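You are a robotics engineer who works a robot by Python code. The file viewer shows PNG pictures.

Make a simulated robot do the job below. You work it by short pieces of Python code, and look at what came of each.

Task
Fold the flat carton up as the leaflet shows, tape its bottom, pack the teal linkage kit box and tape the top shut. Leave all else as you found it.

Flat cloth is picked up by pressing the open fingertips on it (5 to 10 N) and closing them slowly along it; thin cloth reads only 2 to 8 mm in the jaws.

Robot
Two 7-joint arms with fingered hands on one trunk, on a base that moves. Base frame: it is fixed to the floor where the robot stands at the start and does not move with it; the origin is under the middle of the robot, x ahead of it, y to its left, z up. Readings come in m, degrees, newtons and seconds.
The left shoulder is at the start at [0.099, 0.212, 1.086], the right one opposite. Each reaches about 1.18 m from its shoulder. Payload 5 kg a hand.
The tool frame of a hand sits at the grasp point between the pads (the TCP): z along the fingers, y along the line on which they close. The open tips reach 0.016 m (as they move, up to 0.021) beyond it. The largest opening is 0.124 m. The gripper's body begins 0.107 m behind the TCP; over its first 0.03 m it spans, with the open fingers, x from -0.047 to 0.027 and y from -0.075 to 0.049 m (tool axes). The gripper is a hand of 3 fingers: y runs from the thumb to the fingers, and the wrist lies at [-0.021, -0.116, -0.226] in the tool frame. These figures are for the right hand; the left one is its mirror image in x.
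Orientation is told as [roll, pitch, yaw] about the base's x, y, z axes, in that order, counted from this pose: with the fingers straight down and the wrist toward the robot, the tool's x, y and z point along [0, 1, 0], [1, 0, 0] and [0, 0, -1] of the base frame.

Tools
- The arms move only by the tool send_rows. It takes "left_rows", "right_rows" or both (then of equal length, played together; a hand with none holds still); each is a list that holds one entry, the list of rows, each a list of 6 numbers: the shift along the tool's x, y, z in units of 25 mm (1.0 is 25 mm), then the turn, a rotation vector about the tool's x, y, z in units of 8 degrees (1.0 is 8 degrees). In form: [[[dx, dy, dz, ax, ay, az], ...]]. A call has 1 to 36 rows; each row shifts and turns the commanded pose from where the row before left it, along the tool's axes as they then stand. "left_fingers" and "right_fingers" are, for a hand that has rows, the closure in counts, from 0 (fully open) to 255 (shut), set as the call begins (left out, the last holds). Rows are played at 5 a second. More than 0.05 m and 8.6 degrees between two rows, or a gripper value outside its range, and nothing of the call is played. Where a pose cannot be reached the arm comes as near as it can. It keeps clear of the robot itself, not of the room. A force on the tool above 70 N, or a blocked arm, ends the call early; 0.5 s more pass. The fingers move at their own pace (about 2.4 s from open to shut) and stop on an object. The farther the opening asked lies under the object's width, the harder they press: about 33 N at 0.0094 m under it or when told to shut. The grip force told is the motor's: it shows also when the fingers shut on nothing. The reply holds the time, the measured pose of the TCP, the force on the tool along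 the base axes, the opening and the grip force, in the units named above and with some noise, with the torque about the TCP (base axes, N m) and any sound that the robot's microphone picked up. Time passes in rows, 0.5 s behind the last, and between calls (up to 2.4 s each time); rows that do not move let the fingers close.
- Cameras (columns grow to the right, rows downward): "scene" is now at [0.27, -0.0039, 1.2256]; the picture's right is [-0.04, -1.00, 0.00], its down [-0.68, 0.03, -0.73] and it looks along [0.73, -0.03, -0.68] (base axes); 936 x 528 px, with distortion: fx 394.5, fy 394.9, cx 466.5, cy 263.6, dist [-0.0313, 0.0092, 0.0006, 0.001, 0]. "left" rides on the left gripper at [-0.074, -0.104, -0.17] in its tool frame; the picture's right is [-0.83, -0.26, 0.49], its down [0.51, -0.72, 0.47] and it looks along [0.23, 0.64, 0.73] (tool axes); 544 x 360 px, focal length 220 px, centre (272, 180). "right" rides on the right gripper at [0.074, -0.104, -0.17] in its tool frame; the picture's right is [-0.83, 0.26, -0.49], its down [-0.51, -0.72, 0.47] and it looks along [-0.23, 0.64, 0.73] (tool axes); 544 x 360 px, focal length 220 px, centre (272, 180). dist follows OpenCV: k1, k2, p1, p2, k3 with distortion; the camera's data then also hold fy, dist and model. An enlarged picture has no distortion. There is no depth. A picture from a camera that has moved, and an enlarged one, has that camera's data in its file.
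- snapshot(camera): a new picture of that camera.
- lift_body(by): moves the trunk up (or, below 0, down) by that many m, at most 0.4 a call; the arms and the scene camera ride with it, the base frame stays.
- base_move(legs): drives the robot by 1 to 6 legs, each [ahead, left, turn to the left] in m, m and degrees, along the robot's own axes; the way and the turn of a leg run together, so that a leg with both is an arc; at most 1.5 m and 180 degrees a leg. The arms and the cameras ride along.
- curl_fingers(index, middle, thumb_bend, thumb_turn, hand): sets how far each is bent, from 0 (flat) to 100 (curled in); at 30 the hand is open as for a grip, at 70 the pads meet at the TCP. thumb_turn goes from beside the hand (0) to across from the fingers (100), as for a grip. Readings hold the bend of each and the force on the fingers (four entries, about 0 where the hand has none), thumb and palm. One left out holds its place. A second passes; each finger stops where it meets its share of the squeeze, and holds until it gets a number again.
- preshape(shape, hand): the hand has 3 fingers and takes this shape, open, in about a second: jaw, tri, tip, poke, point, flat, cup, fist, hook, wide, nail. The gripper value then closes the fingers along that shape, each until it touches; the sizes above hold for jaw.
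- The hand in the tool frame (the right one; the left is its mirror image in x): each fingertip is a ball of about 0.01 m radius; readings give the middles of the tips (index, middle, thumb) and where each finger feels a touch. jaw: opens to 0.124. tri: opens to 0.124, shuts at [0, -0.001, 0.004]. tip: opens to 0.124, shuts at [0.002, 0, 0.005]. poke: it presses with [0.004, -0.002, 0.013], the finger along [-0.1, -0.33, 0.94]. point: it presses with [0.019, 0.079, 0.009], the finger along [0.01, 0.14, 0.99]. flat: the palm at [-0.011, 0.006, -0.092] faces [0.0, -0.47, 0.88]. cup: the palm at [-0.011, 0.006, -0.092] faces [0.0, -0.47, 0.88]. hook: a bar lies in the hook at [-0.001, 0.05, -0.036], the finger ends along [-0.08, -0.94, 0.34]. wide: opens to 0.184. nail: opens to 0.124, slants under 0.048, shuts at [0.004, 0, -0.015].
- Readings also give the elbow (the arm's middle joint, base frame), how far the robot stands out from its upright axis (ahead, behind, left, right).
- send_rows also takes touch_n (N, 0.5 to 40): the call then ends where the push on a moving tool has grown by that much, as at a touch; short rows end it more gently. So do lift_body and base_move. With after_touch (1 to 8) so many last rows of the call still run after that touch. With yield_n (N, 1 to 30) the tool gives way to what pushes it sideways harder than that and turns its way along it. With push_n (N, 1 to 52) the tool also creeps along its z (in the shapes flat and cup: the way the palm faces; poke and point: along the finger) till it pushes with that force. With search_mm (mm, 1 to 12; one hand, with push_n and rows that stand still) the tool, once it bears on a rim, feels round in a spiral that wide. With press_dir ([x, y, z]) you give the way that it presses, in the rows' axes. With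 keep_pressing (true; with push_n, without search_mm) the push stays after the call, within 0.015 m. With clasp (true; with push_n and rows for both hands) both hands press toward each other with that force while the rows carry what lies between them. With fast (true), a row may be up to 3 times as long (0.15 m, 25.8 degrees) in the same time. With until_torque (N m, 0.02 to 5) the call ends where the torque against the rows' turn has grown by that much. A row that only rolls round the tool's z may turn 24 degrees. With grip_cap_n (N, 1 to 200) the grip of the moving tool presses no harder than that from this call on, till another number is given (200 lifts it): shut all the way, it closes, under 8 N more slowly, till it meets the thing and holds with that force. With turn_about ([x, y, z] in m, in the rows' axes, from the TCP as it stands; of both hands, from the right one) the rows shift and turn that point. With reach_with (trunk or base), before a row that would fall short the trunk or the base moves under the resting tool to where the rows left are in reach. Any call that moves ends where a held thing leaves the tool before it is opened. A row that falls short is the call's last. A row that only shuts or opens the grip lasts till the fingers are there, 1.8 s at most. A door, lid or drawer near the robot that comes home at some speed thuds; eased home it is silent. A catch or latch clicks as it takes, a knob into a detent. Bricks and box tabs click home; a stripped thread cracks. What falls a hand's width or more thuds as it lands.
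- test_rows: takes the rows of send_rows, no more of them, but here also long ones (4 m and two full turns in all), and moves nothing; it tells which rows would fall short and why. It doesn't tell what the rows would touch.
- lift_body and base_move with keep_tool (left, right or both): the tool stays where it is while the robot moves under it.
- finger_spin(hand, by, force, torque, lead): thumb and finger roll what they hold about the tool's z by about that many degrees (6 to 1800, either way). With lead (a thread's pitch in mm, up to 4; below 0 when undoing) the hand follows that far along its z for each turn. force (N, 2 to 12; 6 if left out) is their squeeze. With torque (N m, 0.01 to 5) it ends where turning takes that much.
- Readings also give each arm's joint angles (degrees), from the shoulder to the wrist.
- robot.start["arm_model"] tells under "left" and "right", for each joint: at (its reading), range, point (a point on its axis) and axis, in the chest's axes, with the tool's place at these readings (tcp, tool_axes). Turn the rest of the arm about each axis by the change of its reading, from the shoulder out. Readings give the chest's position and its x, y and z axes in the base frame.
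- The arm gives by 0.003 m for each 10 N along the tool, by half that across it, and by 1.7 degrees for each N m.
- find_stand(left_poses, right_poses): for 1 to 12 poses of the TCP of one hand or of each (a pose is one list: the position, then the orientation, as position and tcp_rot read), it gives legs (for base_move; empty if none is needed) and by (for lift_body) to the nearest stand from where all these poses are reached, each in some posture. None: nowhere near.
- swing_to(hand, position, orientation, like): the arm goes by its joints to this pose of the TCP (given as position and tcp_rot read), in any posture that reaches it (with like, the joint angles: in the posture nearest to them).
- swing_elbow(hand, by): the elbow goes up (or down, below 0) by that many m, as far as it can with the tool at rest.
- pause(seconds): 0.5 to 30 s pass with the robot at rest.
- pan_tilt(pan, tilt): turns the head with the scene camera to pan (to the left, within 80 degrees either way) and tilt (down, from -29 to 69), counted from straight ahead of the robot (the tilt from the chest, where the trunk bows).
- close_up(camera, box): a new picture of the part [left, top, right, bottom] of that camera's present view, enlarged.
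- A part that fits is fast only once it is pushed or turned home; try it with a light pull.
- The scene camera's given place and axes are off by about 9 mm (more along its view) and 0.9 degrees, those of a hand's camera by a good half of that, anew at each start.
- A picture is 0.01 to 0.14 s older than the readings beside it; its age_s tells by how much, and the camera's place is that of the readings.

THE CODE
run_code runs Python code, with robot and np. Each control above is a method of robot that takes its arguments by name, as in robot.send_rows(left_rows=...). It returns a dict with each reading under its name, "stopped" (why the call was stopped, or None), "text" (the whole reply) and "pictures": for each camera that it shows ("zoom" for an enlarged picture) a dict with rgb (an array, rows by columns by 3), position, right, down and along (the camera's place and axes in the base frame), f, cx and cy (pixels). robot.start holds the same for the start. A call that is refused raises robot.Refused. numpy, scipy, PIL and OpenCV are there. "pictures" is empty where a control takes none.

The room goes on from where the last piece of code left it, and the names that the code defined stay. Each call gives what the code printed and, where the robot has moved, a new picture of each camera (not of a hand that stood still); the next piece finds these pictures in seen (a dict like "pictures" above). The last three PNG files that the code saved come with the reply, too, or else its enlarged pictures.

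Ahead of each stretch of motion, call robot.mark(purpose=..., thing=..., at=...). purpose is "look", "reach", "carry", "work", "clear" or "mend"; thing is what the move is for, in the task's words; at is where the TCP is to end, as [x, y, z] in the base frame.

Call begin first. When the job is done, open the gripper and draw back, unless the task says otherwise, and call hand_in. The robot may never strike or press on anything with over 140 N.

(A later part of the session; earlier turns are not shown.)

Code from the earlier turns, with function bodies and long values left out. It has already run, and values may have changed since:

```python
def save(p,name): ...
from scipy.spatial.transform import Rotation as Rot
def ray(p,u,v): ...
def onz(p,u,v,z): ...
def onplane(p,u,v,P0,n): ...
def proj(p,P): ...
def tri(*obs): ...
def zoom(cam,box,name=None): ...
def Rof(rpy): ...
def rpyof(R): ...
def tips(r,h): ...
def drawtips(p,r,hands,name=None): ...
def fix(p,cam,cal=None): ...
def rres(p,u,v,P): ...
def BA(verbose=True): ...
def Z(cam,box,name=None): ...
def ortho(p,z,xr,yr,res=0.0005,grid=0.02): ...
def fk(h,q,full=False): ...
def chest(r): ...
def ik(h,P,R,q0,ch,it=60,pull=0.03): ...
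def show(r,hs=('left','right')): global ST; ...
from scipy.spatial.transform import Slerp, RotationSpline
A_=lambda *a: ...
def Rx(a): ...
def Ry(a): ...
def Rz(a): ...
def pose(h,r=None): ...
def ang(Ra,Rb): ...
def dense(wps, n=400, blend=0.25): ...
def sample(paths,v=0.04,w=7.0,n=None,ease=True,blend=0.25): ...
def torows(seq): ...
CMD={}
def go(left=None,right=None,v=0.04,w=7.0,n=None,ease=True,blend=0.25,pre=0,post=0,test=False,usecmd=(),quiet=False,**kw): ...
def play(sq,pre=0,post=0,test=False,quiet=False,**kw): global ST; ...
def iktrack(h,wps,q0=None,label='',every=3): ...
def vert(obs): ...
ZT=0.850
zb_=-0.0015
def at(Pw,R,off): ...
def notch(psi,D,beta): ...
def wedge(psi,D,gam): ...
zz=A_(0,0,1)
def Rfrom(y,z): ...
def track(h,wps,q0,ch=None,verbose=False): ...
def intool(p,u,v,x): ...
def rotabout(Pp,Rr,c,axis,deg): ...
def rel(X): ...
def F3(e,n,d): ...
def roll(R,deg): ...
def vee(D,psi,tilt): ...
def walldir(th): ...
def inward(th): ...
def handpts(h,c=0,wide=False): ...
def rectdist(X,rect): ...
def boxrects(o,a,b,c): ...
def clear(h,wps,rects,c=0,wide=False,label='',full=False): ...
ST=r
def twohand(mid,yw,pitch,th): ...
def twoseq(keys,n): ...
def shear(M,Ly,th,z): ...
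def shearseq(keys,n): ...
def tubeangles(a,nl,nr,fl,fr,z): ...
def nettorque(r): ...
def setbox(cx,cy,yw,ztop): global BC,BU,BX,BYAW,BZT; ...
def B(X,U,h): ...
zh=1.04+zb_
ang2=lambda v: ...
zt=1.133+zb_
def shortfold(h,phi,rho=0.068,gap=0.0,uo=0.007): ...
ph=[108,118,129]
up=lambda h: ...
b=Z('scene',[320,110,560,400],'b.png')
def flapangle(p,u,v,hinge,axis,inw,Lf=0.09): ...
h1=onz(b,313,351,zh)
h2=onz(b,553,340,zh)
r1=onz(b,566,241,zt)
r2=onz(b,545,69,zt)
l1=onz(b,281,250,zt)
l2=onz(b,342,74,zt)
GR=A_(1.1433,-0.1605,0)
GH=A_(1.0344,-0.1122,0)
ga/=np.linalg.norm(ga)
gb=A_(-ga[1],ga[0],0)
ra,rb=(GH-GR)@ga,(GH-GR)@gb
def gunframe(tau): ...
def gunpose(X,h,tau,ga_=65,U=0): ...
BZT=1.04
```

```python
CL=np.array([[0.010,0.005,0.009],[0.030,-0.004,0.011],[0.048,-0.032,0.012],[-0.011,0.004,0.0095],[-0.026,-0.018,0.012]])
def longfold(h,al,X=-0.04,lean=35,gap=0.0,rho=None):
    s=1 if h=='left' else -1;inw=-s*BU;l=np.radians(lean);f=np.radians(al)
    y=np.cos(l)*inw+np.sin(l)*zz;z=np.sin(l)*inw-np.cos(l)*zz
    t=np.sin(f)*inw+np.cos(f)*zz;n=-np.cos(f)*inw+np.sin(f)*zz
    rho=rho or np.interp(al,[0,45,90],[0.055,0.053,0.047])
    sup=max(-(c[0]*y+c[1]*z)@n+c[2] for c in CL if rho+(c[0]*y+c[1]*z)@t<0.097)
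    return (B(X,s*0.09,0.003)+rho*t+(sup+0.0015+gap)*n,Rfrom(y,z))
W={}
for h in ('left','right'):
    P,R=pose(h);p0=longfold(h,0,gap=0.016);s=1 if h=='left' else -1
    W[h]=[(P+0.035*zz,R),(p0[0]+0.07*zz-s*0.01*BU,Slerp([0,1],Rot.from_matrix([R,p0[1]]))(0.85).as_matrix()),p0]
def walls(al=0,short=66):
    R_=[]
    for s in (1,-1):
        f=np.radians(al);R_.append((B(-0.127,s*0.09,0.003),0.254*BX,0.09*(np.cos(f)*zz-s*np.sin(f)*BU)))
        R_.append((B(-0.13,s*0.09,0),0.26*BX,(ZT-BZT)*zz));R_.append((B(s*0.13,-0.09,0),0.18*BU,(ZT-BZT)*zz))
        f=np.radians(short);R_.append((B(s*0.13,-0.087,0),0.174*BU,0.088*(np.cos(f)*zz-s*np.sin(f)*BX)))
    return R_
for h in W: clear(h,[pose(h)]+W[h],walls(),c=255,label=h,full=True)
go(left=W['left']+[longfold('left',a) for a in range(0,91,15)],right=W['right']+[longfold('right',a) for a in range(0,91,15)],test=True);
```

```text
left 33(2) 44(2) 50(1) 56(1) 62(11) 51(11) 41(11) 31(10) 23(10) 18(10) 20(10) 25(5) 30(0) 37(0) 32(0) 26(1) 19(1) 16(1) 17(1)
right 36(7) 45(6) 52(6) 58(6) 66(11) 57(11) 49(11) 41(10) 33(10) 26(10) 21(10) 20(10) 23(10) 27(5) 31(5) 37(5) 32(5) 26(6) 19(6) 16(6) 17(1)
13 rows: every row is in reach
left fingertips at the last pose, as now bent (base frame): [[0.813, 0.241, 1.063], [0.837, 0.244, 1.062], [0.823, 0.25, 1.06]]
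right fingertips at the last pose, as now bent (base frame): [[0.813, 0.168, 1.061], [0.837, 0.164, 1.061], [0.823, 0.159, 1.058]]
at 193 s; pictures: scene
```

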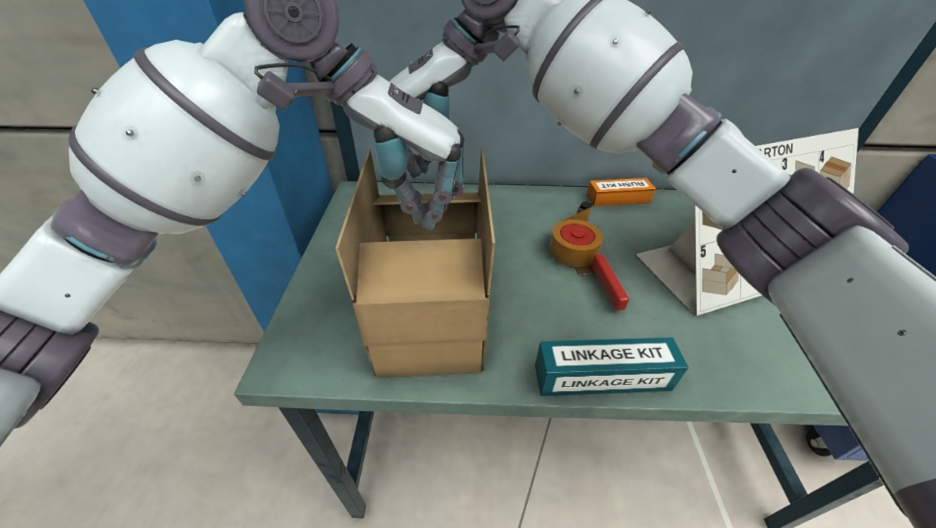

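```python
robot.mark(purpose='reach',thing='long bottom flaps',at=list(W['right'][-1][0]))
r=go(left=W['left'],right=W['right'],quiet=True)
robot.mark(purpose='work',thing='long bottom flaps',at=list(longfold('right',90)[0]))
r=go(left=[longfold('left',a) for a in (0,8,16)],right=[longfold('right',a) for a in (0,8,16)],v=0.006,post=2,usecmd=['left','right'])
b=Z('scene',[320,110,560,400],'b.png')
```

```text
11 rows
t 198.3 stopped: None
left [0.8236, 0.3102, 1.1042] [0.2, -35.3, -90.1] F [-0.2, 14.0, -0.4] M [-0.21, -0.01, 0.18] w 0.0001 g 32.8 ff [0.1, 13.3, 0.1, 0.1, 0.1, 0.0] q [61.7, 38.3, -19.5, 100.7, 112.4, -78.8, -50.9] elb [0.4858, 0.6814, 1.0036]
right [0.8228, 0.0968, 1.1014] [0.0, -35.0, 89.4] F [1.0, -12.7, -0.9] M [0.2, -0.01, -0.22] w 0.0 g 33.2 ff [0.0, 13.1, 0.1, 0.1, 0.1, 0.0] q [67.9, 43.3, -33.4, 102.8, 116.4, -66.9, -51.2] elb [0.4984, -0.3447, 1.0482]
left_mean force : [0.2, 13.04, -0.39]
left_touch : [None, [0.0152, 0.025, -0.0025], None]
right_mean force : [0.14, -12.83, -0.78]
right_touch : [None, [-0.014, 0.026, -0.0022], None]
left joints allow a turn about the tool's z of : [130.0, -200.0]
right joints allow a turn about the tool's z of : [200.0, -140.0]
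at 198 s; pictures: scene, right, left, b.png
```

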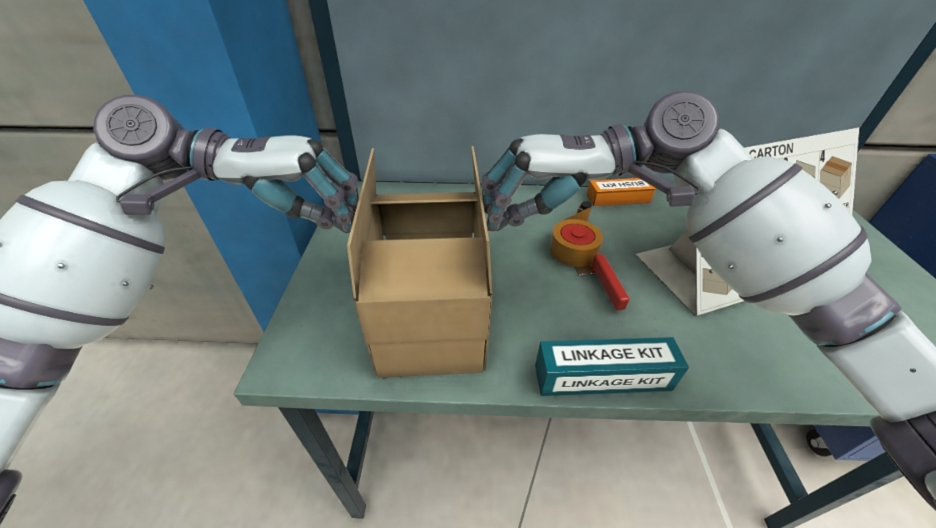

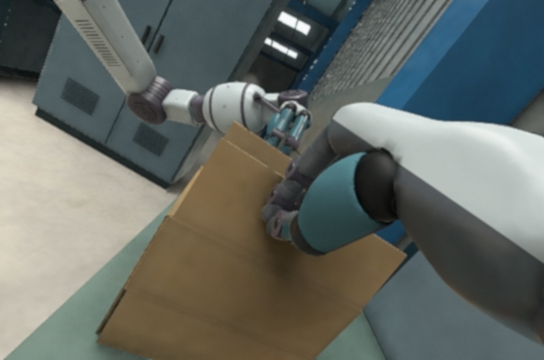

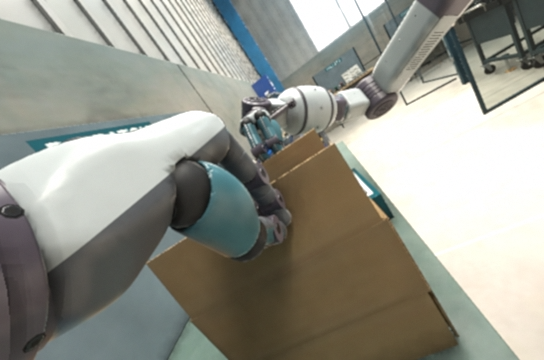

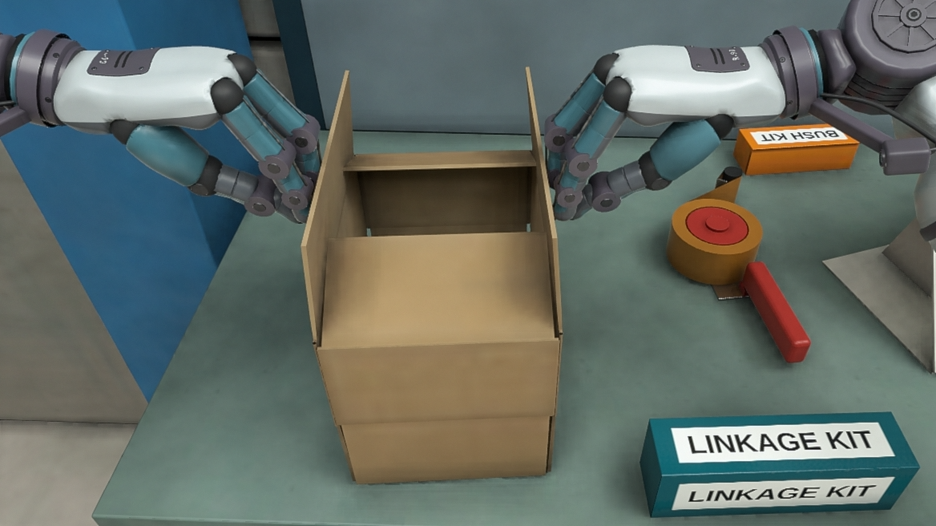

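```python
CH=np.array([CL[0]+(CL[1]-CL[0])*t for t in np.linspace(0,1,5)]+[CL[1]+(CL[2]-CL[1])*t for t in np.linspace(0,1,8)]+[CL[3],CL[4]])
from scipy.optimize import brentq
def longfold2(h,al,X=0.0,gap=0.0,lean=None,rho=None):
    s=1 if h=='left' else -1;inw=-s*BU;f=np.radians(al)
    lean=np.interp(al,[0,20,40,60,90],[0,2,15,30,35]) if lean is None else lean;l=np.radians(lean)
    rho=np.interp(al,[0,20,45,90],[0.078,0.068,0.058,0.047]) if rho is None else rho
    y=np.cos(l)*inw+np.sin(l)*zz;z=np.sin(l)*inw-np.cos(l)*zz
    t=np.sin(f)*inw+np.cos(f)*zz;n=-np.cos(f)*inw+np.sin(f)*zz
    off=CH[:,:1]*y+CH[:,1:2]*z;pt=off@t+rho;pn=off@n
    sup=max(-pn[i]+np.sqrt(max(0,CH[i,2]**2-max(0,pt[i]-0.09)**2)) for i in range(len(CH)) if pt[i]-0.09<CH[i,2])
    return (B(X,s*0.09,0.003)+rho*t+(sup+0.0015+gap)*n,Rfrom(y,z))
robot.mark(purpose='mend',thing='short bottom flaps',at=list(B(0,0.04,0.012)))
Pl,Rl=CMD['left'];Pr,Rr=CMD['right']
RA=Rfrom(BX,-zz)
wl=[(Pl+0.03*BU,Rl),(Pl+0.025*BU+0.075*zz,Rl),(B(0,0.07,0.145),Slerp([0,1],Rot.from_matrix([Rl,RA]))(0.75).as_matrix()),(B(0,0.04,0.10),RA)]
p0=longfold2('right',0,gap=0.012)
wr=[(Pr-0.03*BU,Rr),(p0[0]-0.005*BU,p0[1])]
clear('left',[(Pl+0.03*BU,Rl)]+wl[1:],walls(),c=20,full=True);clear('right',wr,walls(),c=255,full=True)
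r=go(left=wl[:1],right=wr[:1],v=0.015,usecmd=['left','right'],quiet=True)
r=go(left=wl[1:],right=wr[1:],usecmd=['left','right'],left_fingers=20)
b=Z('scene',[320,110,560,400],'b.png')
```

```text
5(0) 14(0) 27(0) 41(0) 56(0) 71(0) 71(5) 71(5) 70(5) 70(5) 69(5) 67(10) 64(10) 60(10) 56(10) 52(10) 48(10) 43(10) 39(10) 36(10) 33(10) 30(10) 29(10) 29(10) 29(10) 27(10) 26(10) 27(10) 25(5) 24(5)
 8(1) 10(1) 11(1) 13(1) 15(1) 17(1) 17(2) 16(2) 16(2) 15(7)
18 rows
t 203.5 stopped: None
left [0.8631, 0.243, 1.1414] [-0.5, 0.1, -0.5] F [-0.8, -0.6, 0.4] M [-0.03, -0.03, -0.01] w 0.1137 g 0.2 ff [0.0, 0.0, 0.1, 0.0, 0.1, 0.0] q [90.2, 32.7, -51.7, 116.2, 45.8, -105.3, 59.8] elb [0.6148, 0.627, 1.1458]
right [0.8625, 0.0468, 1.1202] [-0.1, 0.2, 89.9] F [-0.4, 0.2, 0.6] M [-0.03, -0.02, 0.0] w 0.0 g 32.9 ff [0.1, 0.1, 0.0, 0.0, 0.0, 0.0] q [89.9, 41.6, -49.0, 96.5, 99.2, -88.2, -39.3] elb [0.5756, -0.3297, 1.1594]
left joints allow a turn about the tool's z of : [230.0, -110.0]
right joints allow a turn about the tool's z of : [140.0, -140.0]
at 204 s; pictures: scene, right, left, b.png
```

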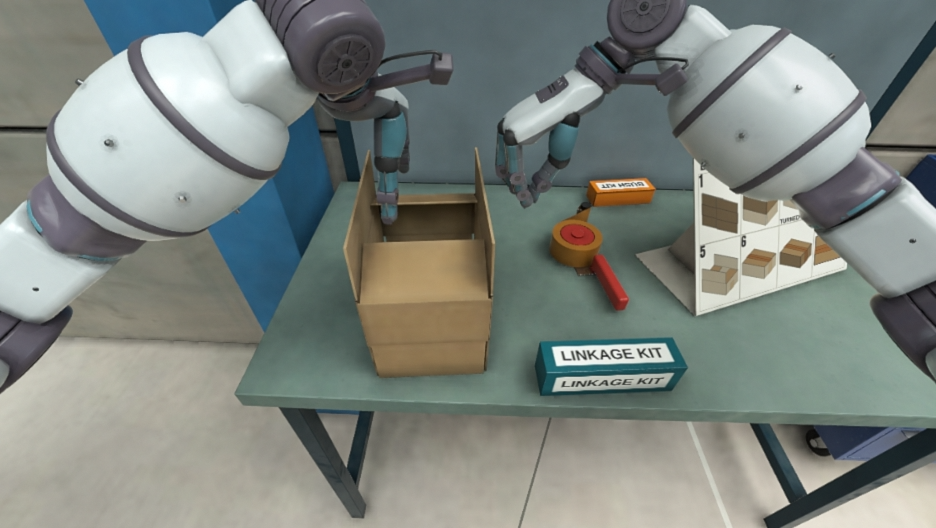

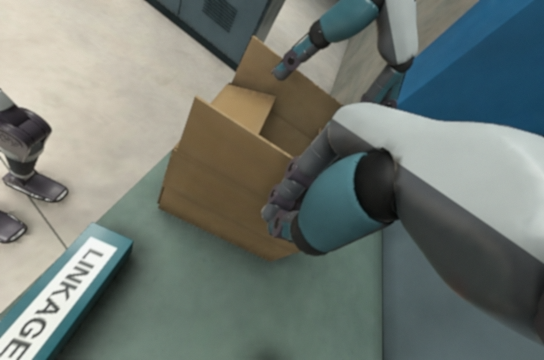

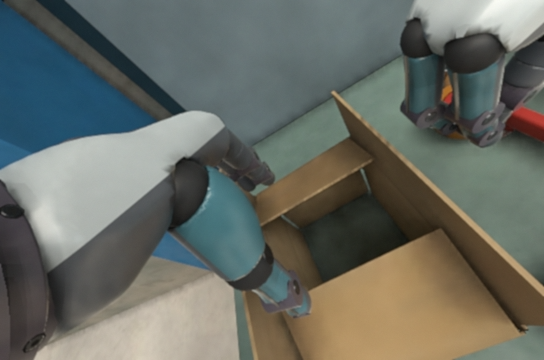

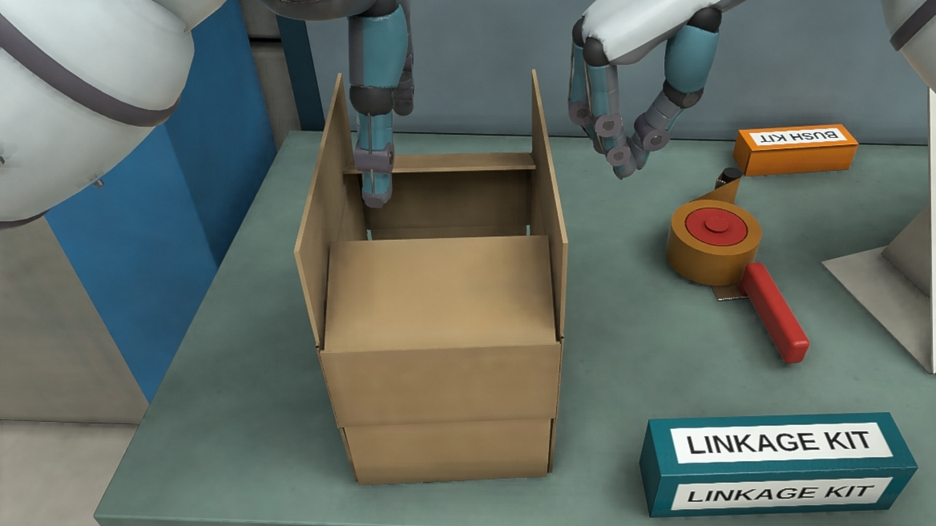

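```python
h1=onz(b,320,352,zh);h2=onz(b,560,342,zh);r1=onz(b,566,243,zt);r2=onz(b,534,70,zt);l1=onz(b,296,251,zt);l2=onz(b,339,74,zt)
print(h1,h2,ang2(h1-h2),ang2(r2-r1),ang2(l2-l1),(l1+r1)/2,(l2+r2)/2)
yw=(ang2(r2-r1)+ang2(l2-l1))/2
cc=(h1+h2)/2+0.1315*Rz(yw)@A_(1,0,0);setbox(cc[0],cc[1],yw,1.04);print(cc,yw)
RA=Rfrom(BX,-zz)
robot.mark(purpose='work',thing='short bottom flaps',at=list(B(0,0.04,0.012)))
r=go(left=[(B(0,0.04,0.05),RA),(B(0,0.04,0.010),RA)],v=0.015,post=2,usecmd=['left'])
b=Z('scene',[320,110,560,400],'b.png')
```

```text
[0.7282 0.2928 1.0385] [0.7313 0.1124 1.0385] 91.0 1.3 1.4 [0.7366 0.2028 1.1315] [0.989  0.2086 1.1315]
[0.8612 0.2057 1.0385] 1.35
11 rows
t 206.0 stopped: None
left [0.8599, 0.2453, 1.0506] [-0.2, -0.2, 1.3] F [-0.1, 0.0, 3.2] M [0.04, -0.04, 0.04] w 0.1159 g 0.1 ff [0.0, 1.7, 0.1, 0.1, 1.5, 0.1] q [86.3, 36.1, -59.0, 117.7, 40.8, -98.4, 64.8] elb [0.5932, 0.649, 1.1194]
left_mean force : [0.34, 0.74, 3.53]
left_touch : [None, [0.0124, 0.0688, 0.0166], [0.0, -0.0685, 0.0125]]
right_mean force : [0.29, 0.07, -0.25]
left joints allow a turn about the tool's z of : [230.0, -100.0]
at 206 s; pictures: scene, left, b.png
```

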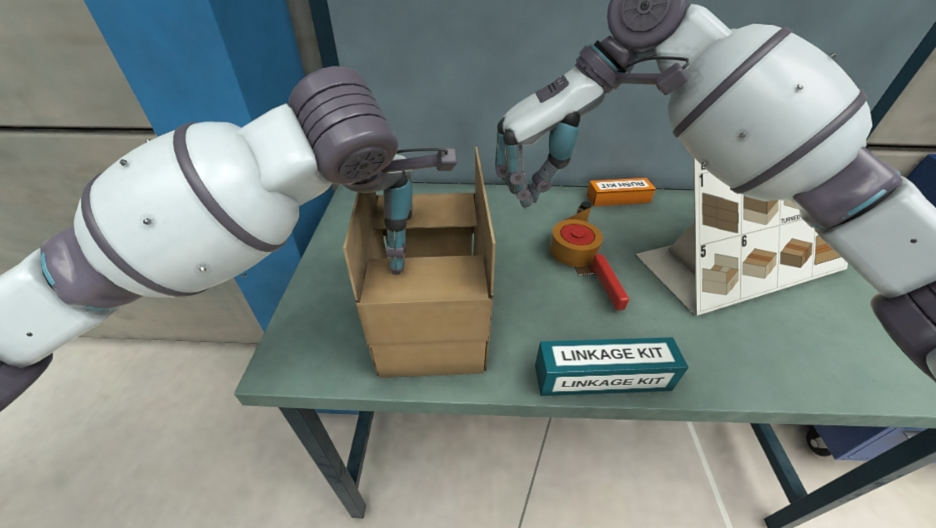

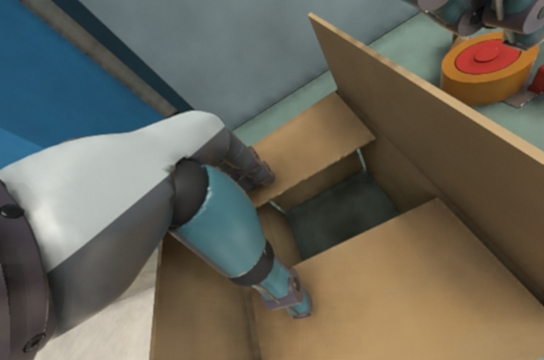

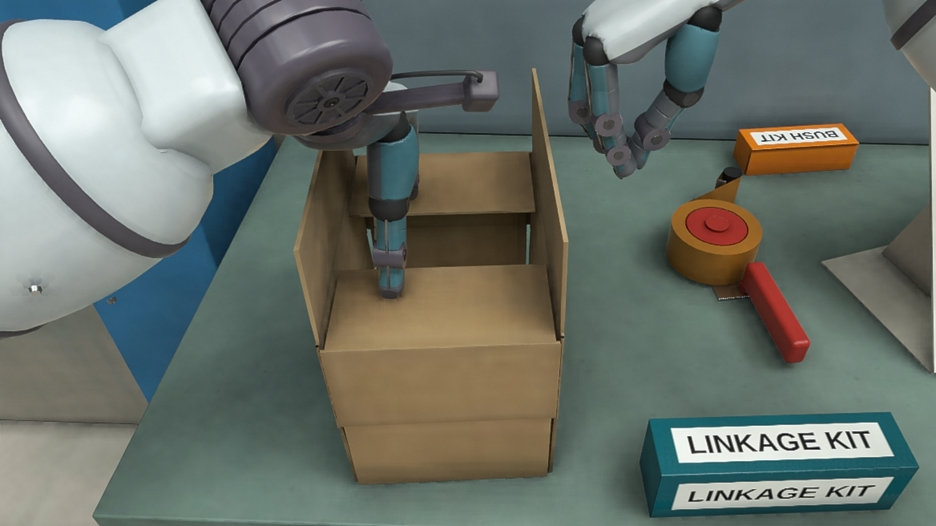

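```python
robot.mark(purpose='work',thing='right long bottom flap',at=list(longfold2('right',90)[0]))
r=go(right=[longfold2('right',a,rho=rh) for a,rh in ((0,0.08),(10,0.074),(20,0.069),(30,0.066))],v=0.007,post=2,usecmd=['right'])
print(r['left_force'],r['left_finger forces'])
b=Z('scene',[320,110,560,400],'b.png')
```

```text
15 rows
t 209.3 stopped: None
right [0.8641, 0.1191, 1.1177] [-0.1, -8.8, 91.4] F [-0.3, -2.0, 2.0] M [0.11, -0.05, -0.01] w 0.0 g 32.9 ff [0.0, 3.7, 0.1, 0.0, 0.1, 0.1] q [87.0, 36.5, -46.8, 96.0, 100.4, -82.5, -39.2] elb [0.5895, -0.2956, 1.1311]
left_mean force : [0.02, 1.0, 2.65]
left_touch : [None, [0.0099, 0.0691, 0.0165], [-0.0044, -0.0689, 0.0143]]
right_mean force : [0.04, -3.25, 3.43]
right_touch : [None, [-0.0152, 0.0343, -0.0103], None]
right joints allow a turn about the tool's z of : [200.0, -140.0]
[-0.4, 0.3, 2.7] [0.0, 1.7, 0.1, 0.1, 1.0, 0.1]
at 209 s; pictures: scene, right, left, b.png
```

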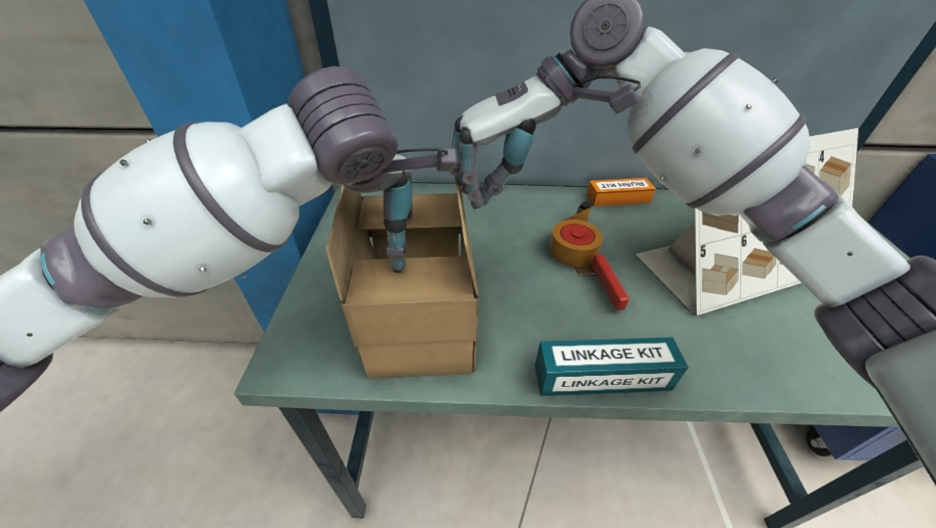

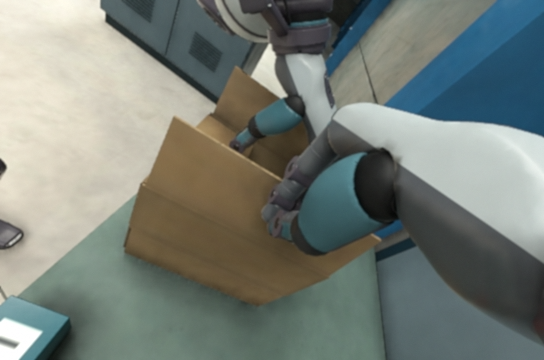

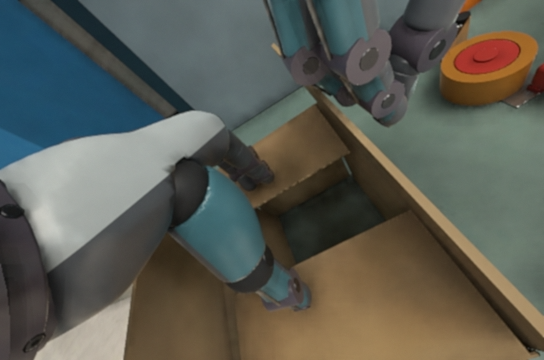

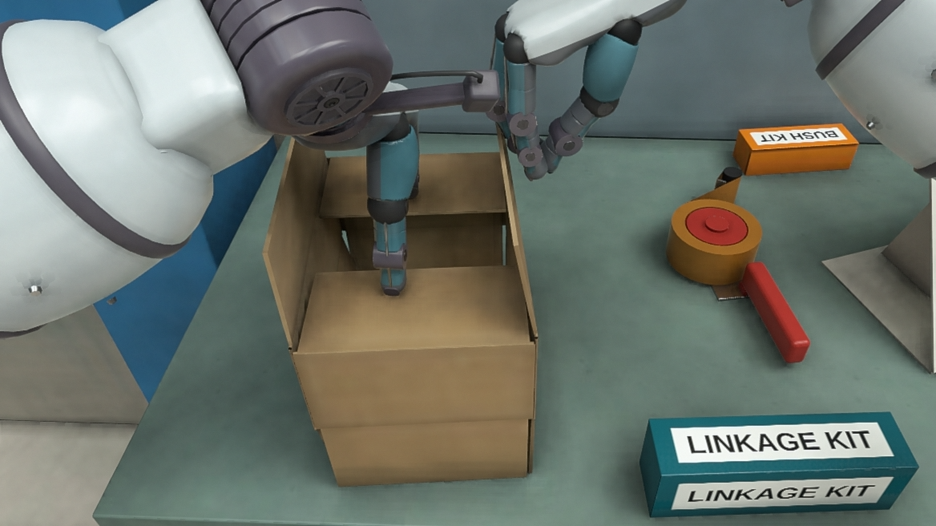

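```python
h1=onz(b,293,353,zh);h2=onz(b,536,343,zh);l1=onz(b,263,254,zt);f1=onz(b,328,157,zh);f2=onz(b,500,153,zh)
print(h1,h2,ang2(h1-h2),f1,f2)
yw=1.2;cc=(h1+h2)/2+0.1315*Rz(yw)@A_(1,0,0);setbox(cc[0],cc[1],yw,1.04);print(cc)
print('flap',flapangle(b,524,264,B(0,-0.09,0.003+zb_),BX,BU))
RA=Rfrom(BX,-zz)
r=go(left=[(B(0,0.048,0.008),RA)],right=[longfold2('right',17,lean=-8,rho=0.082)],v=0.008,w=4,usecmd=['left','right'],quiet=True)
print(r['left_force'],r['right_force'])
r=go(right=[longfold2('right',a,lean=ln,rho=rh) for a,ln,rh in ((28,-8,0.077),(38,-8,0.072),(48,-4,0.068))],v=0.007,post=2,usecmd=['right'])
print(r['left_force'],r['left_finger forces'])
b=Z('scene',[300,110,540,400],'b.png')
```

```text
[0.7273 0.3121 1.0385] [0.7303 0.1307 1.0385] 90.9 [0.9911 0.3252 1.0385] [0.9926 0.1505 1.0385]
[0.8603 0.2242 1.0385]
  cand 7.0
flap (np.float64(0.0001864436638791359), np.float64(7.0))
[-0.5, -1.5, 3.4] [0.3, -0.3, 0.1]
12 rows
t 213.7 stopped: None
right [0.8614, 0.1629, 1.1137] [-0.1, 3.7, 91.3] F [1.2, -2.4, 4.6] M [0.21, -0.12, -0.02] w 0.0 g 32.9 ff [0.0, 5.5, 0.0, 0.1, 0.1, 0.0] q [93.7, 30.6, -54.3, 95.0, 92.6, -87.9, -31.8] elb [0.63, -0.2476, 1.1604]
left_mean force : [0.13, 0.84, 2.96]
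left_touch : [None, [0.0107, 0.0687, 0.0161], [-0.0057, -0.0708, 0.0142]]
right_mean force : [-0.11, -2.99, 5.47]
right_touch : [None, [-0.0149, 0.0356, -0.0127], None]
right joints allow a turn about the tool's z of : [80.0, -140.0]
[0.8, 0.3, 2.4] [0.0, 1.1, 0.0, 0.0, 1.8, 0.0]
at 214 s; pictures: scene, right, left, b.png
```

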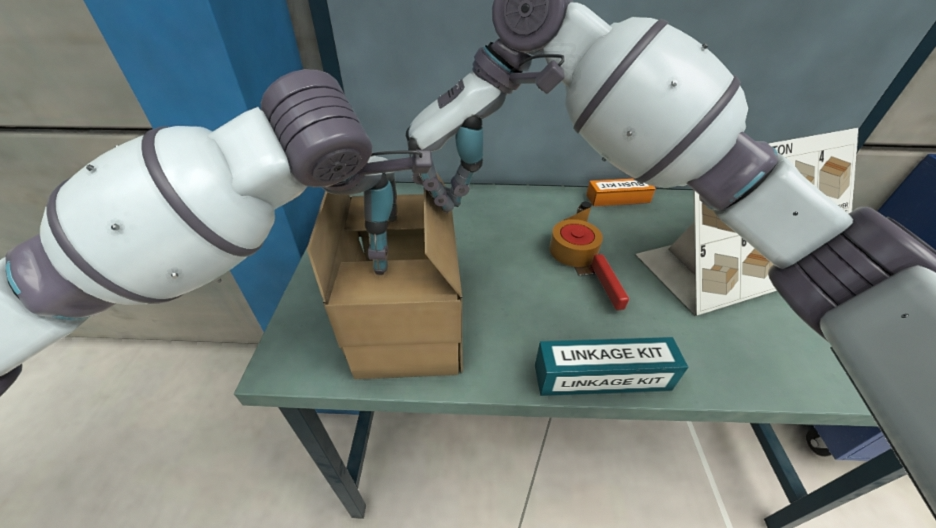

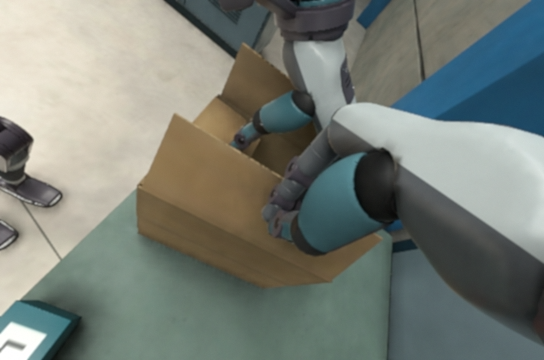

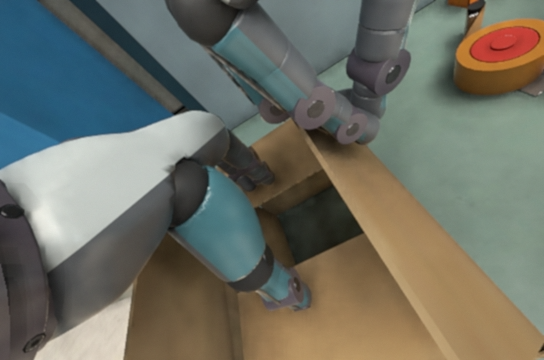

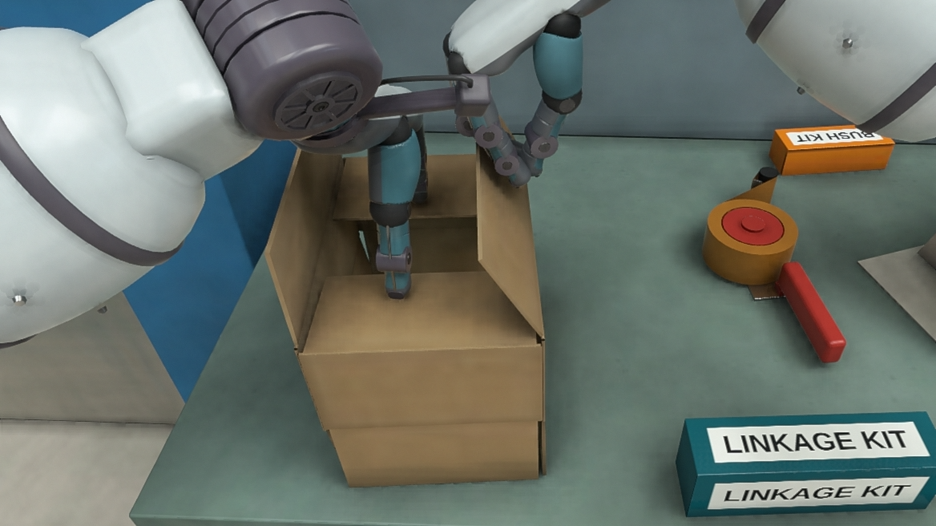

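```python
import inspect
b=Z('scene',[280,100,560,410],'b.png')
print(b['rgb'].shape)
print(zh,zt,zb_)
show(ST,['left','right'])
```

```text
(526, 936, 3)
1.0385 1.1315 -0.0015
t 213.7 stopped: None
left [0.8581, 0.2688, 1.0494] [-0.3, -0.1, 1.3] F [0.8, 0.3, 2.4] M [-0.01, 0.04, -0.04] w 0.111 g 0.1 ff [0.0, 1.1, 0.0, 0.0, 1.8, 0.0] q [85.3, 39.0, -57.8, 118.7, 41.7, -97.0, 63.4] elb [0.5723, 0.6687, 1.1187]
right [0.8614, 0.1629, 1.1137] [-0.1, 3.7, 91.3] F [1.2, -2.4, 4.6] M [0.21, -0.12, -0.02] w 0.0 g 32.9 ff [0.0, 5.5, 0.0, 0.1, 0.1, 0.0] q [93.7, 30.6, -54.3, 95.0, 92.6, -87.9, -31.8] elb [0.63, -0.2476, 1.1604]
left_mean force : [0.13, 0.84, 2.96]
left_touch : [None, [0.0107, 0.0687, 0.0161], [-0.0057, -0.0708, 0.0142]]
right_mean force : [-0.11, -2.99, 5.47]
right_touch : [None, [-0.0149, 0.0356, -0.0127], None]
right joints allow a turn about the tool's z of : [80.0, -140.0]
at 214 s; pictures: b.png
```

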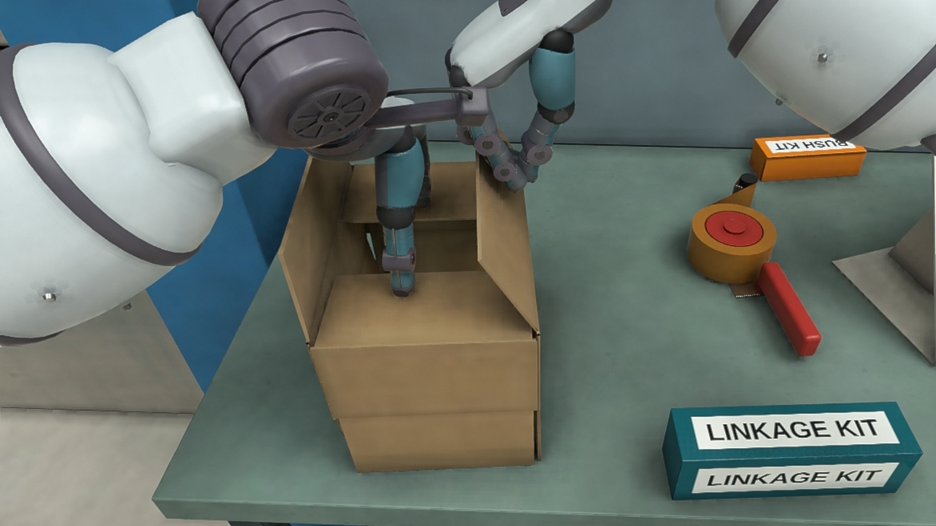

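```python
p1=onz(b,310,347,zh);p2=onz(b,540,338,zh)
print(p1,p2,np.linalg.norm(p1-p2),np.degrees(np.arctan2(-(p1-p2)[0],(p1-p2)[1])))
print(CH)
c=Z('scene',[350,190,470,330],'c.png')
```

```text
[0.7279 0.3348 1.0385] [0.7304 0.1514 1.0385] 0.18347178819533808 0.7890363872984841
[[ 0.01    0.005   0.009 ]
 [ 0.015   0.0027  0.0095]
 [ 0.02    0.0005  0.01  ]
 [ 0.025  -0.0018  0.0105]
 [ 0.03   -0.004   0.011 ]
 [ 0.03   -0.004   0.011 ]
 [ 0.0326 -0.008   0.0111]
 [ 0.0351 -0.012   0.0113]
 [ 0.0377 -0.016   0.0114]
 [ 0.0403 -0.02    0.0116]
 [ 0.0429 -0.024   0.0117]
 [ 0.0454 -0.028   0.0119]
 [ 0.048  -0.032   0.012 ]
 [-0.011   0.004   0.0095]
 [-0.026  -0.018   0.012 ]]
at 214 s; pictures: c.png
```

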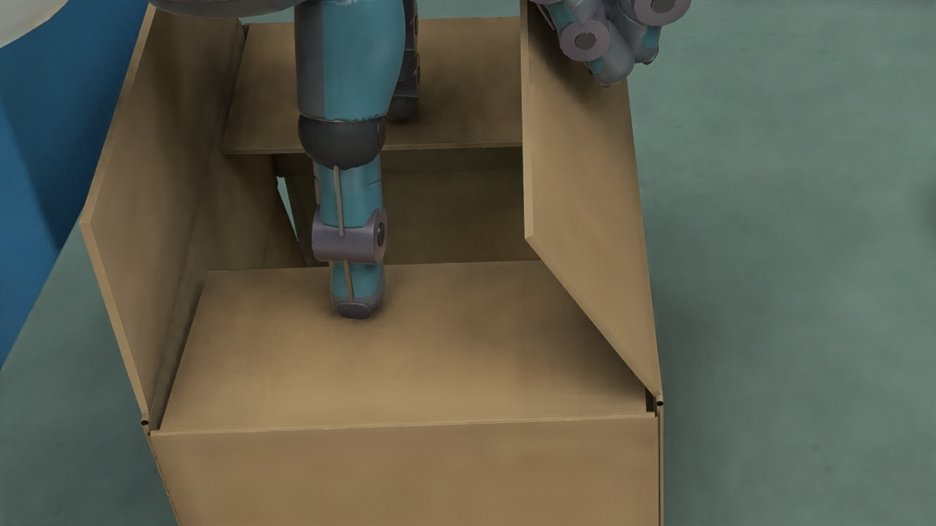

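```python
p1=onz(c,149,435,zh);p2=onz(c,663,416,zh)
yw=np.degrees(np.arctan2(-(p1-p2)[0],(p1-p2)[1]))
print(p1,p2,np.linalg.norm(p1-p2),yw)
cen=(p1+p2)/2+0.1315*(Rz(yw)@A_(1,0,0));print(cen)
setbox(cen[0],cen[1],yw,1.04)
print(flapangle(c,530,237,B(0,-0.09,0.003-0.0015),BX,BU))
print(flapangle(c,86,221,B(0,0.09,0.003-0.0015),BX,-BU))
for al in [20,25,30,35,40,45,50,60,70,80,90]:
    print(al,longfold2('right',al,lean=-4,rho=0.068)[0].round(4),longfold2('right',al)[0].round(4))
print(tips(ST,'right'),tips(ST,'left'))
```

```text
[0.7261 0.335  1.0385] [0.728  0.1516 1.0385] 0.1833254969143996 0.6111986822888787
[0.8585 0.2447 1.0385]
  cand 27.5
(np.float64(0.00017879295110363107), np.float64(27.5))
  cand -1.0
(np.float64(9.627341799047564e-05), np.float64(-1.0))
20 [0.8597 0.1365 1.122 ] [0.8596 0.1398 1.1208]
25 [0.8596 0.1462 1.122 ] [0.8595 0.1493 1.1183]
30 [0.8595 0.1554 1.1211] [0.8595 0.1577 1.1152]
35 [0.8594 0.164  1.1195] [0.8594 0.1656 1.1111]
40 [0.8593 0.1721 1.1172] [0.8593 0.173  1.106 ]
45 [0.8592 0.1798 1.1141] [0.8592 0.18   1.0997]
50 [0.8591 0.1874 1.1098] [0.8591 0.1865 1.0935]
60 [0.859  0.2012 1.0984] [0.8591 0.194  1.0836]
70 [0.8589 0.2116 1.0855] [0.859  0.1976 1.0769]
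80 [0.8588 0.2186 1.0723] [0.859  0.2001 1.0703]
90 [0.8588 0.2227 1.0592] [0.859  0.2017 1.0636]
[[0.8526 0.1665 1.108 ]
 [0.8763 0.1648 1.112 ]
 [0.8625 0.1579 1.1121]] [[0.9201 0.2623 1.043 ]
 [0.9245 0.2862 1.0442]
 [0.7947 0.2668 1.0455]]
at 214 s; pictures: none, as the robot has not moved
```

```python
def hh(Lp,Rp,cl=20,cr=255):
    a,ar=handpts('left',cl);b_,br=handpts('right',cr)
    Xa=Lp[0]+a@Lp[1].T;Xb=Rp[0]+b_@Rp[1].T
    D=np.linalg.norm(Xa[:,None]-Xb[None],axis=2)-ar[:,None]-br[None]
    i,j=np.unravel_index(D.argmin(),D.shape);return round(D.min(),4),Xa[i].round(3),Xb[j].round(3)
Lp=pose('left');Rp=pose('right')
print(hh(Lp,Rp))
for P in [(0.86,0.172,1.104),(0.86,0.182,1.093),(0.86,0.19,1.087)]:
    print(P,hh(Lp,(A_(*P),Rp[1])),hh((Lp[0]+A_(0,0.02,0),Lp[1]),(A_(*P),Rp[1])))
print(CMD['left'][0],CMD['right'][0])
```

```text
(np.float64(0.0215), array([0.883, 0.265, 1.154]), array([0.876, 0.213, 1.143]))
(0.86, 0.172, 1.104) (np.float64(0.014), array([0.883, 0.265, 1.154]), array([0.875, 0.221, 1.161])) (np.float64(0.0336), array([0.883, 0.285, 1.154]), array([0.875, 0.221, 1.161]))
(0.86, 0.182, 1.093) (np.float64(0.003), array([0.858, 0.264, 1.169]), array([0.85 , 0.229, 1.178])) (np.float64(0.0223), array([0.858, 0.284, 1.169]), array([0.85 , 0.229, 1.178]))
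(0.86, 0.19, 1.087) (np.float64(-0.0056), array([0.858, 0.264, 1.169]), array([0.85 , 0.237, 1.172])) (np.float64(0.0138), array([0.858, 0.284, 1.169]), array([0.85 , 0.237, 1.172]))
[0.8593 0.2722 1.048 ] [0.8616 0.1639 1.1117]
at 214 s; pictures: none, as the robot has not moved
```

```python
robot.mark(purpose='work',thing='right long flap of the carton bottom',at=[0.86,0.179,1.096])
R1=longfold2('right',45,lean=-2)[1];R2=longfold2('right',45,lean=0)[1]
r=go(right=[(A_(0.8605,0.170,1.104),R1),(A_(0.86,0.179,1.096),R2)],v=0.004,w=2,usecmd=['right'],post=2)
show(r,['left'])
c=Z('scene',[350,190,470,330],'c.png')
```

```text
10 rows
t 216.1 stopped: None
right [0.8595, 0.1778, 1.0962] [-0.5, -0.2, 90.8] F [0.3, -3.0, 5.0] M [0.14, -0.06, -0.03] w 0.0 g 32.9 ff [0.0, 5.9, 0.0, 0.0, 0.0, 0.1] q [90.8, 30.6, -53.3, 96.0, 92.2, -84.1, -32.2] elb [0.6225, -0.2529, 1.1409]
left_mean force : [-0.01, 1.32, 2.92]
left_touch : [None, [0.0108, 0.0689, 0.0161], [-0.0052, -0.0707, 0.0147]]
right_mean force : [0.02, -2.81, 5.55]
right_touch : [None, [-0.0148, 0.0273, -0.0002], None]
right joints allow a turn about the tool's z of : [80.0, -140.0]
t 216.1 stopped: None
left [0.8579, 0.2689, 1.0492] [-0.3, 0.0, 1.3] F [-0.1, 1.2, 3.4] M [0.03, 0.02, 0.01] w 0.11 g 0.0 ff [0.1, 1.4, 0.0, 0.0, 1.4, 0.1] q [85.3, 39.0, -57.8, 118.7, 41.7, -97.0, 63.4] elb [0.5723, 0.6687, 1.1187]
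left_mean force : [-0.01, 1.32, 2.92]
left_touch : [None, [0.0108, 0.0689, 0.0161], [-0.0052, -0.0707, 0.0147]]
right_mean force : [0.02, -2.81, 5.55]
right_touch : [None, [-0.0148, 0.0273, -0.0002], None]
right joints allow a turn about the tool's z of : [80.0, -140.0]
at 216 s; pictures: scene, right, c.png
```

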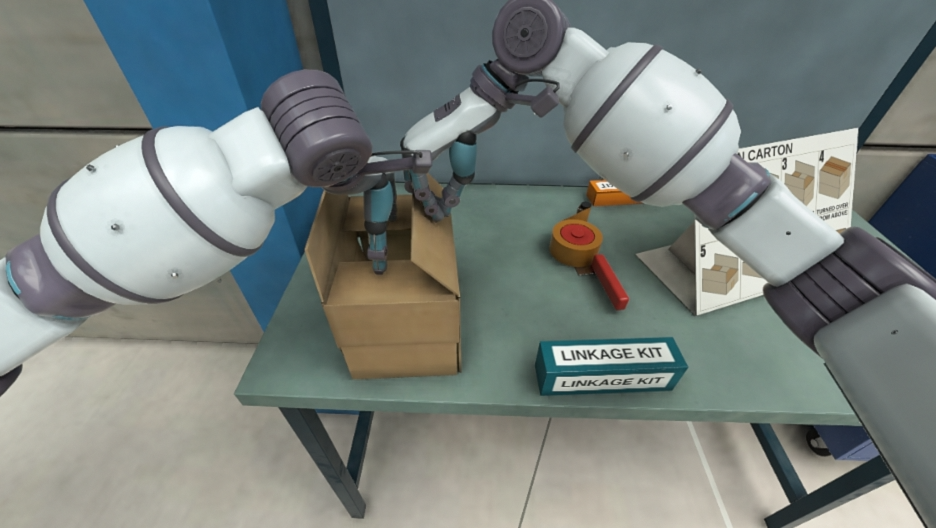

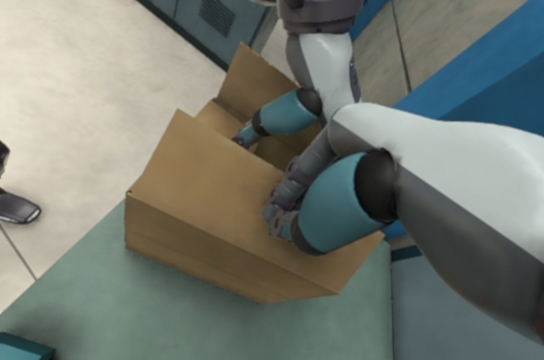

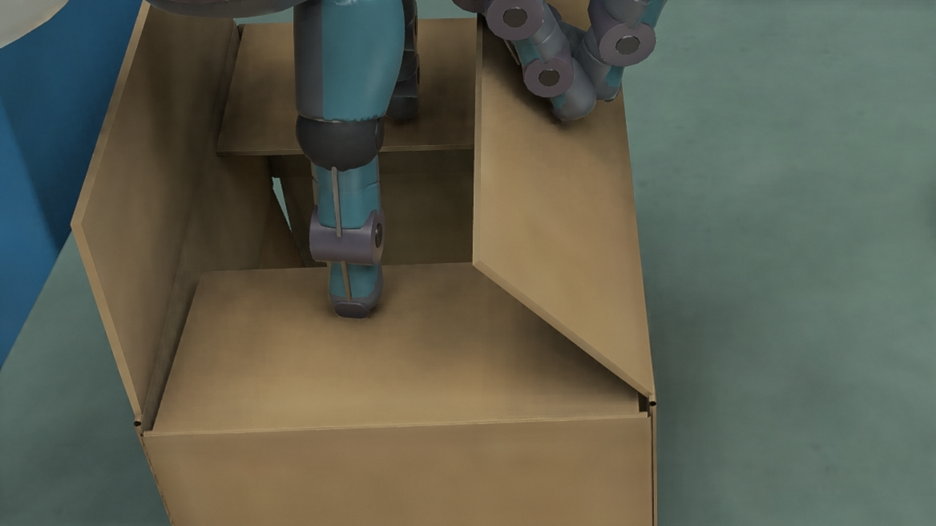

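```python
def meas(c,a,b_,zh_=None,ztop=1.04):
    zz_=ztop-0.0015
    p1=onz(c,*a,zz_);p2=onz(c,*b_,zz_)
    yw=np.degrees(np.arctan2(-(p1-p2)[0],(p1-p2)[1]))
    cen=(p1+p2)/2+0.1315*(Rz(yw)@A_(1,0,0));print('w',np.linalg.norm(p1-p2).round(4),'yaw',round(yw,1),'cen',cen)
    setbox(cen[0],cen[1],yw,ztop)
meas(c,(142,436),(655,417))
print(flapangle(c,477,265,B(0,-0.09,0.0015),BX,BU))
print(flapangle(c,77,223,B(0,0.09,0.0015),BX,-BU))
for al in [0,10,20,30,45,60,75,90]:
    P,R=longfold2('left',al,lean=-8);print(al,P.round(4),rpyof(R))
```

```text
w 0.1828 yaw 0.6 cen [0.8582 0.2474 1.0385]
  cand 39.0  cand 125.5  cand 126.0
(np.float64(1.8684424543279508e-05), np.float64(39.0))
  cand -1.0
(np.float64(0.00012894997657581983), np.float64(-1.0))
0 [0.8566 0.395  1.121 ] [  0.       8.     -89.3845]
10 [0.8568 0.3757 1.1239] [  0.       8.     -89.3845]
20 [0.857  0.358  1.1229] [  0.       8.     -89.3845]
30 [0.8572 0.3413 1.1192] [  0.       8.     -89.3845]
45 [0.8574 0.3205 1.1081] [  0.       8.     -89.3845]
60 [0.8576 0.3042 1.0943] [  0.       8.     -89.3845]
75 [0.8577 0.2938 1.076 ] [  0.       8.     -89.3845]
90 [0.8577 0.2904 1.0598] [  0.       8.     -89.3845]
at 216 s; pictures: none, as the robot has not moved
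```

```python
RW=[longfold2('right',52,lean=12,rho=0.056,gap=-0.012),longfold2('right',70,lean=20,rho=0.052,gap=-0.008),longfold2('right',90,lean=25,rho=0.046,gap=-0.004)]
for P,R in RW: print(P.round(4),hh(pose('left'),(P,R)))
def thumbfold(al,rho,X=-0.075,cl=150,gap=0.0,lean=0):
    f=np.radians(al);inw=-BU;l=np.radians(lean)
    R=Rfrom(np.cos(l)*inw+np.sin(l)*zz,np.sin(l)*inw-np.cos(l)*zz)
    t=np.sin(f)*inw+np.cos(f)*zz;n=-np.cos(f)*inw+np.sin(f)*zz
    return at(B(X,0.09,0.003)+rho*t+(0.0115+gap)*n,R,A_(0,-0.072+0.061*cl/255,0.003))
for al,rho in [(0,0.078),(20,0.075),(45,0.068),(70,0.06),(90,0.054)]:
    P,R=thumbfold(al,rho);print(al,P.round(4),hh((P,R),RW[-1],cl=150))
Lp=pose('left')
Pa,Ra=thumbfold(0,0.078,gap=0.008)
LW=[Lp,(Lp[0]+A_(0,0.012,0.05),Lp[1]),(A_(0.83,0.30,1.165),Rof([0,0,-25])),(A_(Pa[0],Pa[1],1.165),Rof([0,0,-80])),(Pa,Ra)]
Q=track('left',LW,ST['left']['joints'] if 'joints' in ST.get('left',{}) else [85.3,39.0,-57.8,118.7,41.7,-97.0,63.4])
Q2=track('left',[thumbfold(a,r_) for a,r_ in [(0,0.078),(20,0.075),(45,0.068),(70,0.06),(90,0.054)]],Q[-1])
leftflap=[(B(-0.127,0.09,0.003),0.254*BX,0.09*zz)]
clear('left',LW,leftflap,c=20,full=True);clear('left',LW,leftflap,c=150,full=True)
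print([k for k in ST.keys()])
```

```text
[0.8587 0.1953 1.0854] (np.float64(0.0079), array([0.883, 0.265, 1.154]), array([0.874, 0.227, 1.153]))
[0.8586 0.2037 1.0678] (np.float64(0.0119), array([0.883, 0.265, 1.154]), array([0.874, 0.226, 1.14 ]))
[0.8586 0.2034 1.0583] (np.float64(0.021), array([0.883, 0.265, 1.154]), array([0.874, 0.219, 1.132]))
0 [0.7825 0.312  1.124 ] (np.float64(0.04), array([0.799, 0.262, 1.133]), array([0.849, 0.233, 1.108]))
20 [0.7828 0.2856 1.1204] (np.float64(0.0287), array([0.799, 0.225, 1.16 ]), array([0.85 , 0.204, 1.156]))
45 [0.783  0.2605 1.1022] (np.float64(0.0261), array([0.8  , 0.2  , 1.142]), array([0.85 , 0.204, 1.156]))
70 [0.7832 0.248  1.0773] (np.float64(0.0186), array([0.808, 0.223, 1.182]), array([0.85 , 0.204, 1.156]))
90 [0.7832 0.2465 1.0575] (np.float64(0.0113), array([0.808, 0.222, 1.162]), array([0.85 , 0.204, 1.156]))
left err 0.000 margin [56. 67. 67. 24. 56. 29. 98.] q0 [103.  44. -80. 119.  50. -86.  74.] qN [ 99.  54. -64. 110. 108. -76. -35.] elb [0.58 0.7  1.23] [0.52 0.76 1.22]
left err 0.000 margin [ 71.  70.  80.  33.  57.  39. 138.] q0 [ 99.  53. -63. 110. 107. -76. -34.] qN [ 95.  47. -67. 111. 100. -71. -30.] elb [0.53 0.75 1.22] [0.56 0.72 1.19]
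 27(14) 32(14) 32(7) 29(7) 29(6) 31(6) 25(10) 20(10) 19(10) 20(10) 20(10) 19(10) 19(10) 20(10) 22(10) 25(10) 28(10) 31(10) 34(10) 37(10) 40(10) 42(10) 44(10) 46(10) 47(10) 42(10) 39(10) 37(11)
 27(14) 32(14) 32(7) 29(7) 28(6) 28(5) 27(5) 27(10) 26(10) 26(10) 26(10) 23(10) 21(10) 20(10) 19(10) 19(10) 19(10) 19(10) 20(10) 21(10) 21(10) 22(10) 23(10) 24(10) 24(10) 15(10) 8(10) 8(10)
['stopped', 'text', 'time_s', 'left_position', 'left_tcp_rot', 'left_force', 'left_mean force', 'left_moment', 'left_grip_width', 'left_grasp_force', 'left_shape', 'left_bend', 'left_finger forces', 'left_fingertips', 'left_touch', 'left_joint angles', 'left_elbow', 'right_position', 'right_tcp_rot', 'right_force', 'right_mean force', 'right_moment', 'right_grip_width', 'right_grasp_force', 'right_shape', 'right_bend', 'right_finger forces', 'right_fingertips', 'right_touch', 'right_joint angles', 'right_elbow', "right joints allow a turn about the tool's z of", 'trunk travel left (down, up)', 'robot x, y, heading', 'stands out', 'chest position', 'chest axes', 'head pan, tilt', 'pictures']
at 216 s; pictures: none, as the robot has not moved
```

```python
robot.mark(purpose='work',thing='right long flap of the carton bottom',at=RW[1][0].round(3).tolist())
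sR=sample({'right':[CMD['right'],RW[0],RW[1]]},n=10)['right']
sL=sample({'left':[CMD['left'],LW[1]]},n=5)['left']
sL=[sL[0]]*(len(sR)-len(sL))+sL
print(len(sR),len(sL))
r=play({'left':sL,'right':sR})
c=Z('scene',[350,190,470,330],'c.png')
```

```text
11 11
10 rows
t 218.6 stopped: None
left [0.8569, 0.2801, 1.1015] [-0.3, 0.1, 1.4] F [-0.4, -0.1, -0.1] M [0.02, 0.01, 0.03] w 0.1145 g 0.1 ff [0.0, 0.1, 0.1, 0.0, 0.1, 0.1] q [88.8, 39.3, -55.4, 118.9, 46.1, -100.0, 62.3] elb [0.5819, 0.6718, 1.145]
right [0.8596, 0.2038, 1.0668] [-0.3, -19.8, 91.0] F [0.1, 0.3, -0.6] M [-0.04, 0.04, -0.03] w 0.0 g 32.9 ff [0.1, 0.3, 0.0, 0.1, 0.0, 0.0] q [79.0, 31.8, -46.0, 96.6, 99.3, -71.1, -41.7] elb [0.5838, -0.2623, 1.0717]
right_touch : [None, [-0.0155, 0.0274, -0.0012], None]
left joints allow a turn about the tool's z of : [230.0, -130.0]
right joints allow a turn about the tool's z of : [110.0, -140.0]
at 219 s; pictures: scene, right, left, c.png
```

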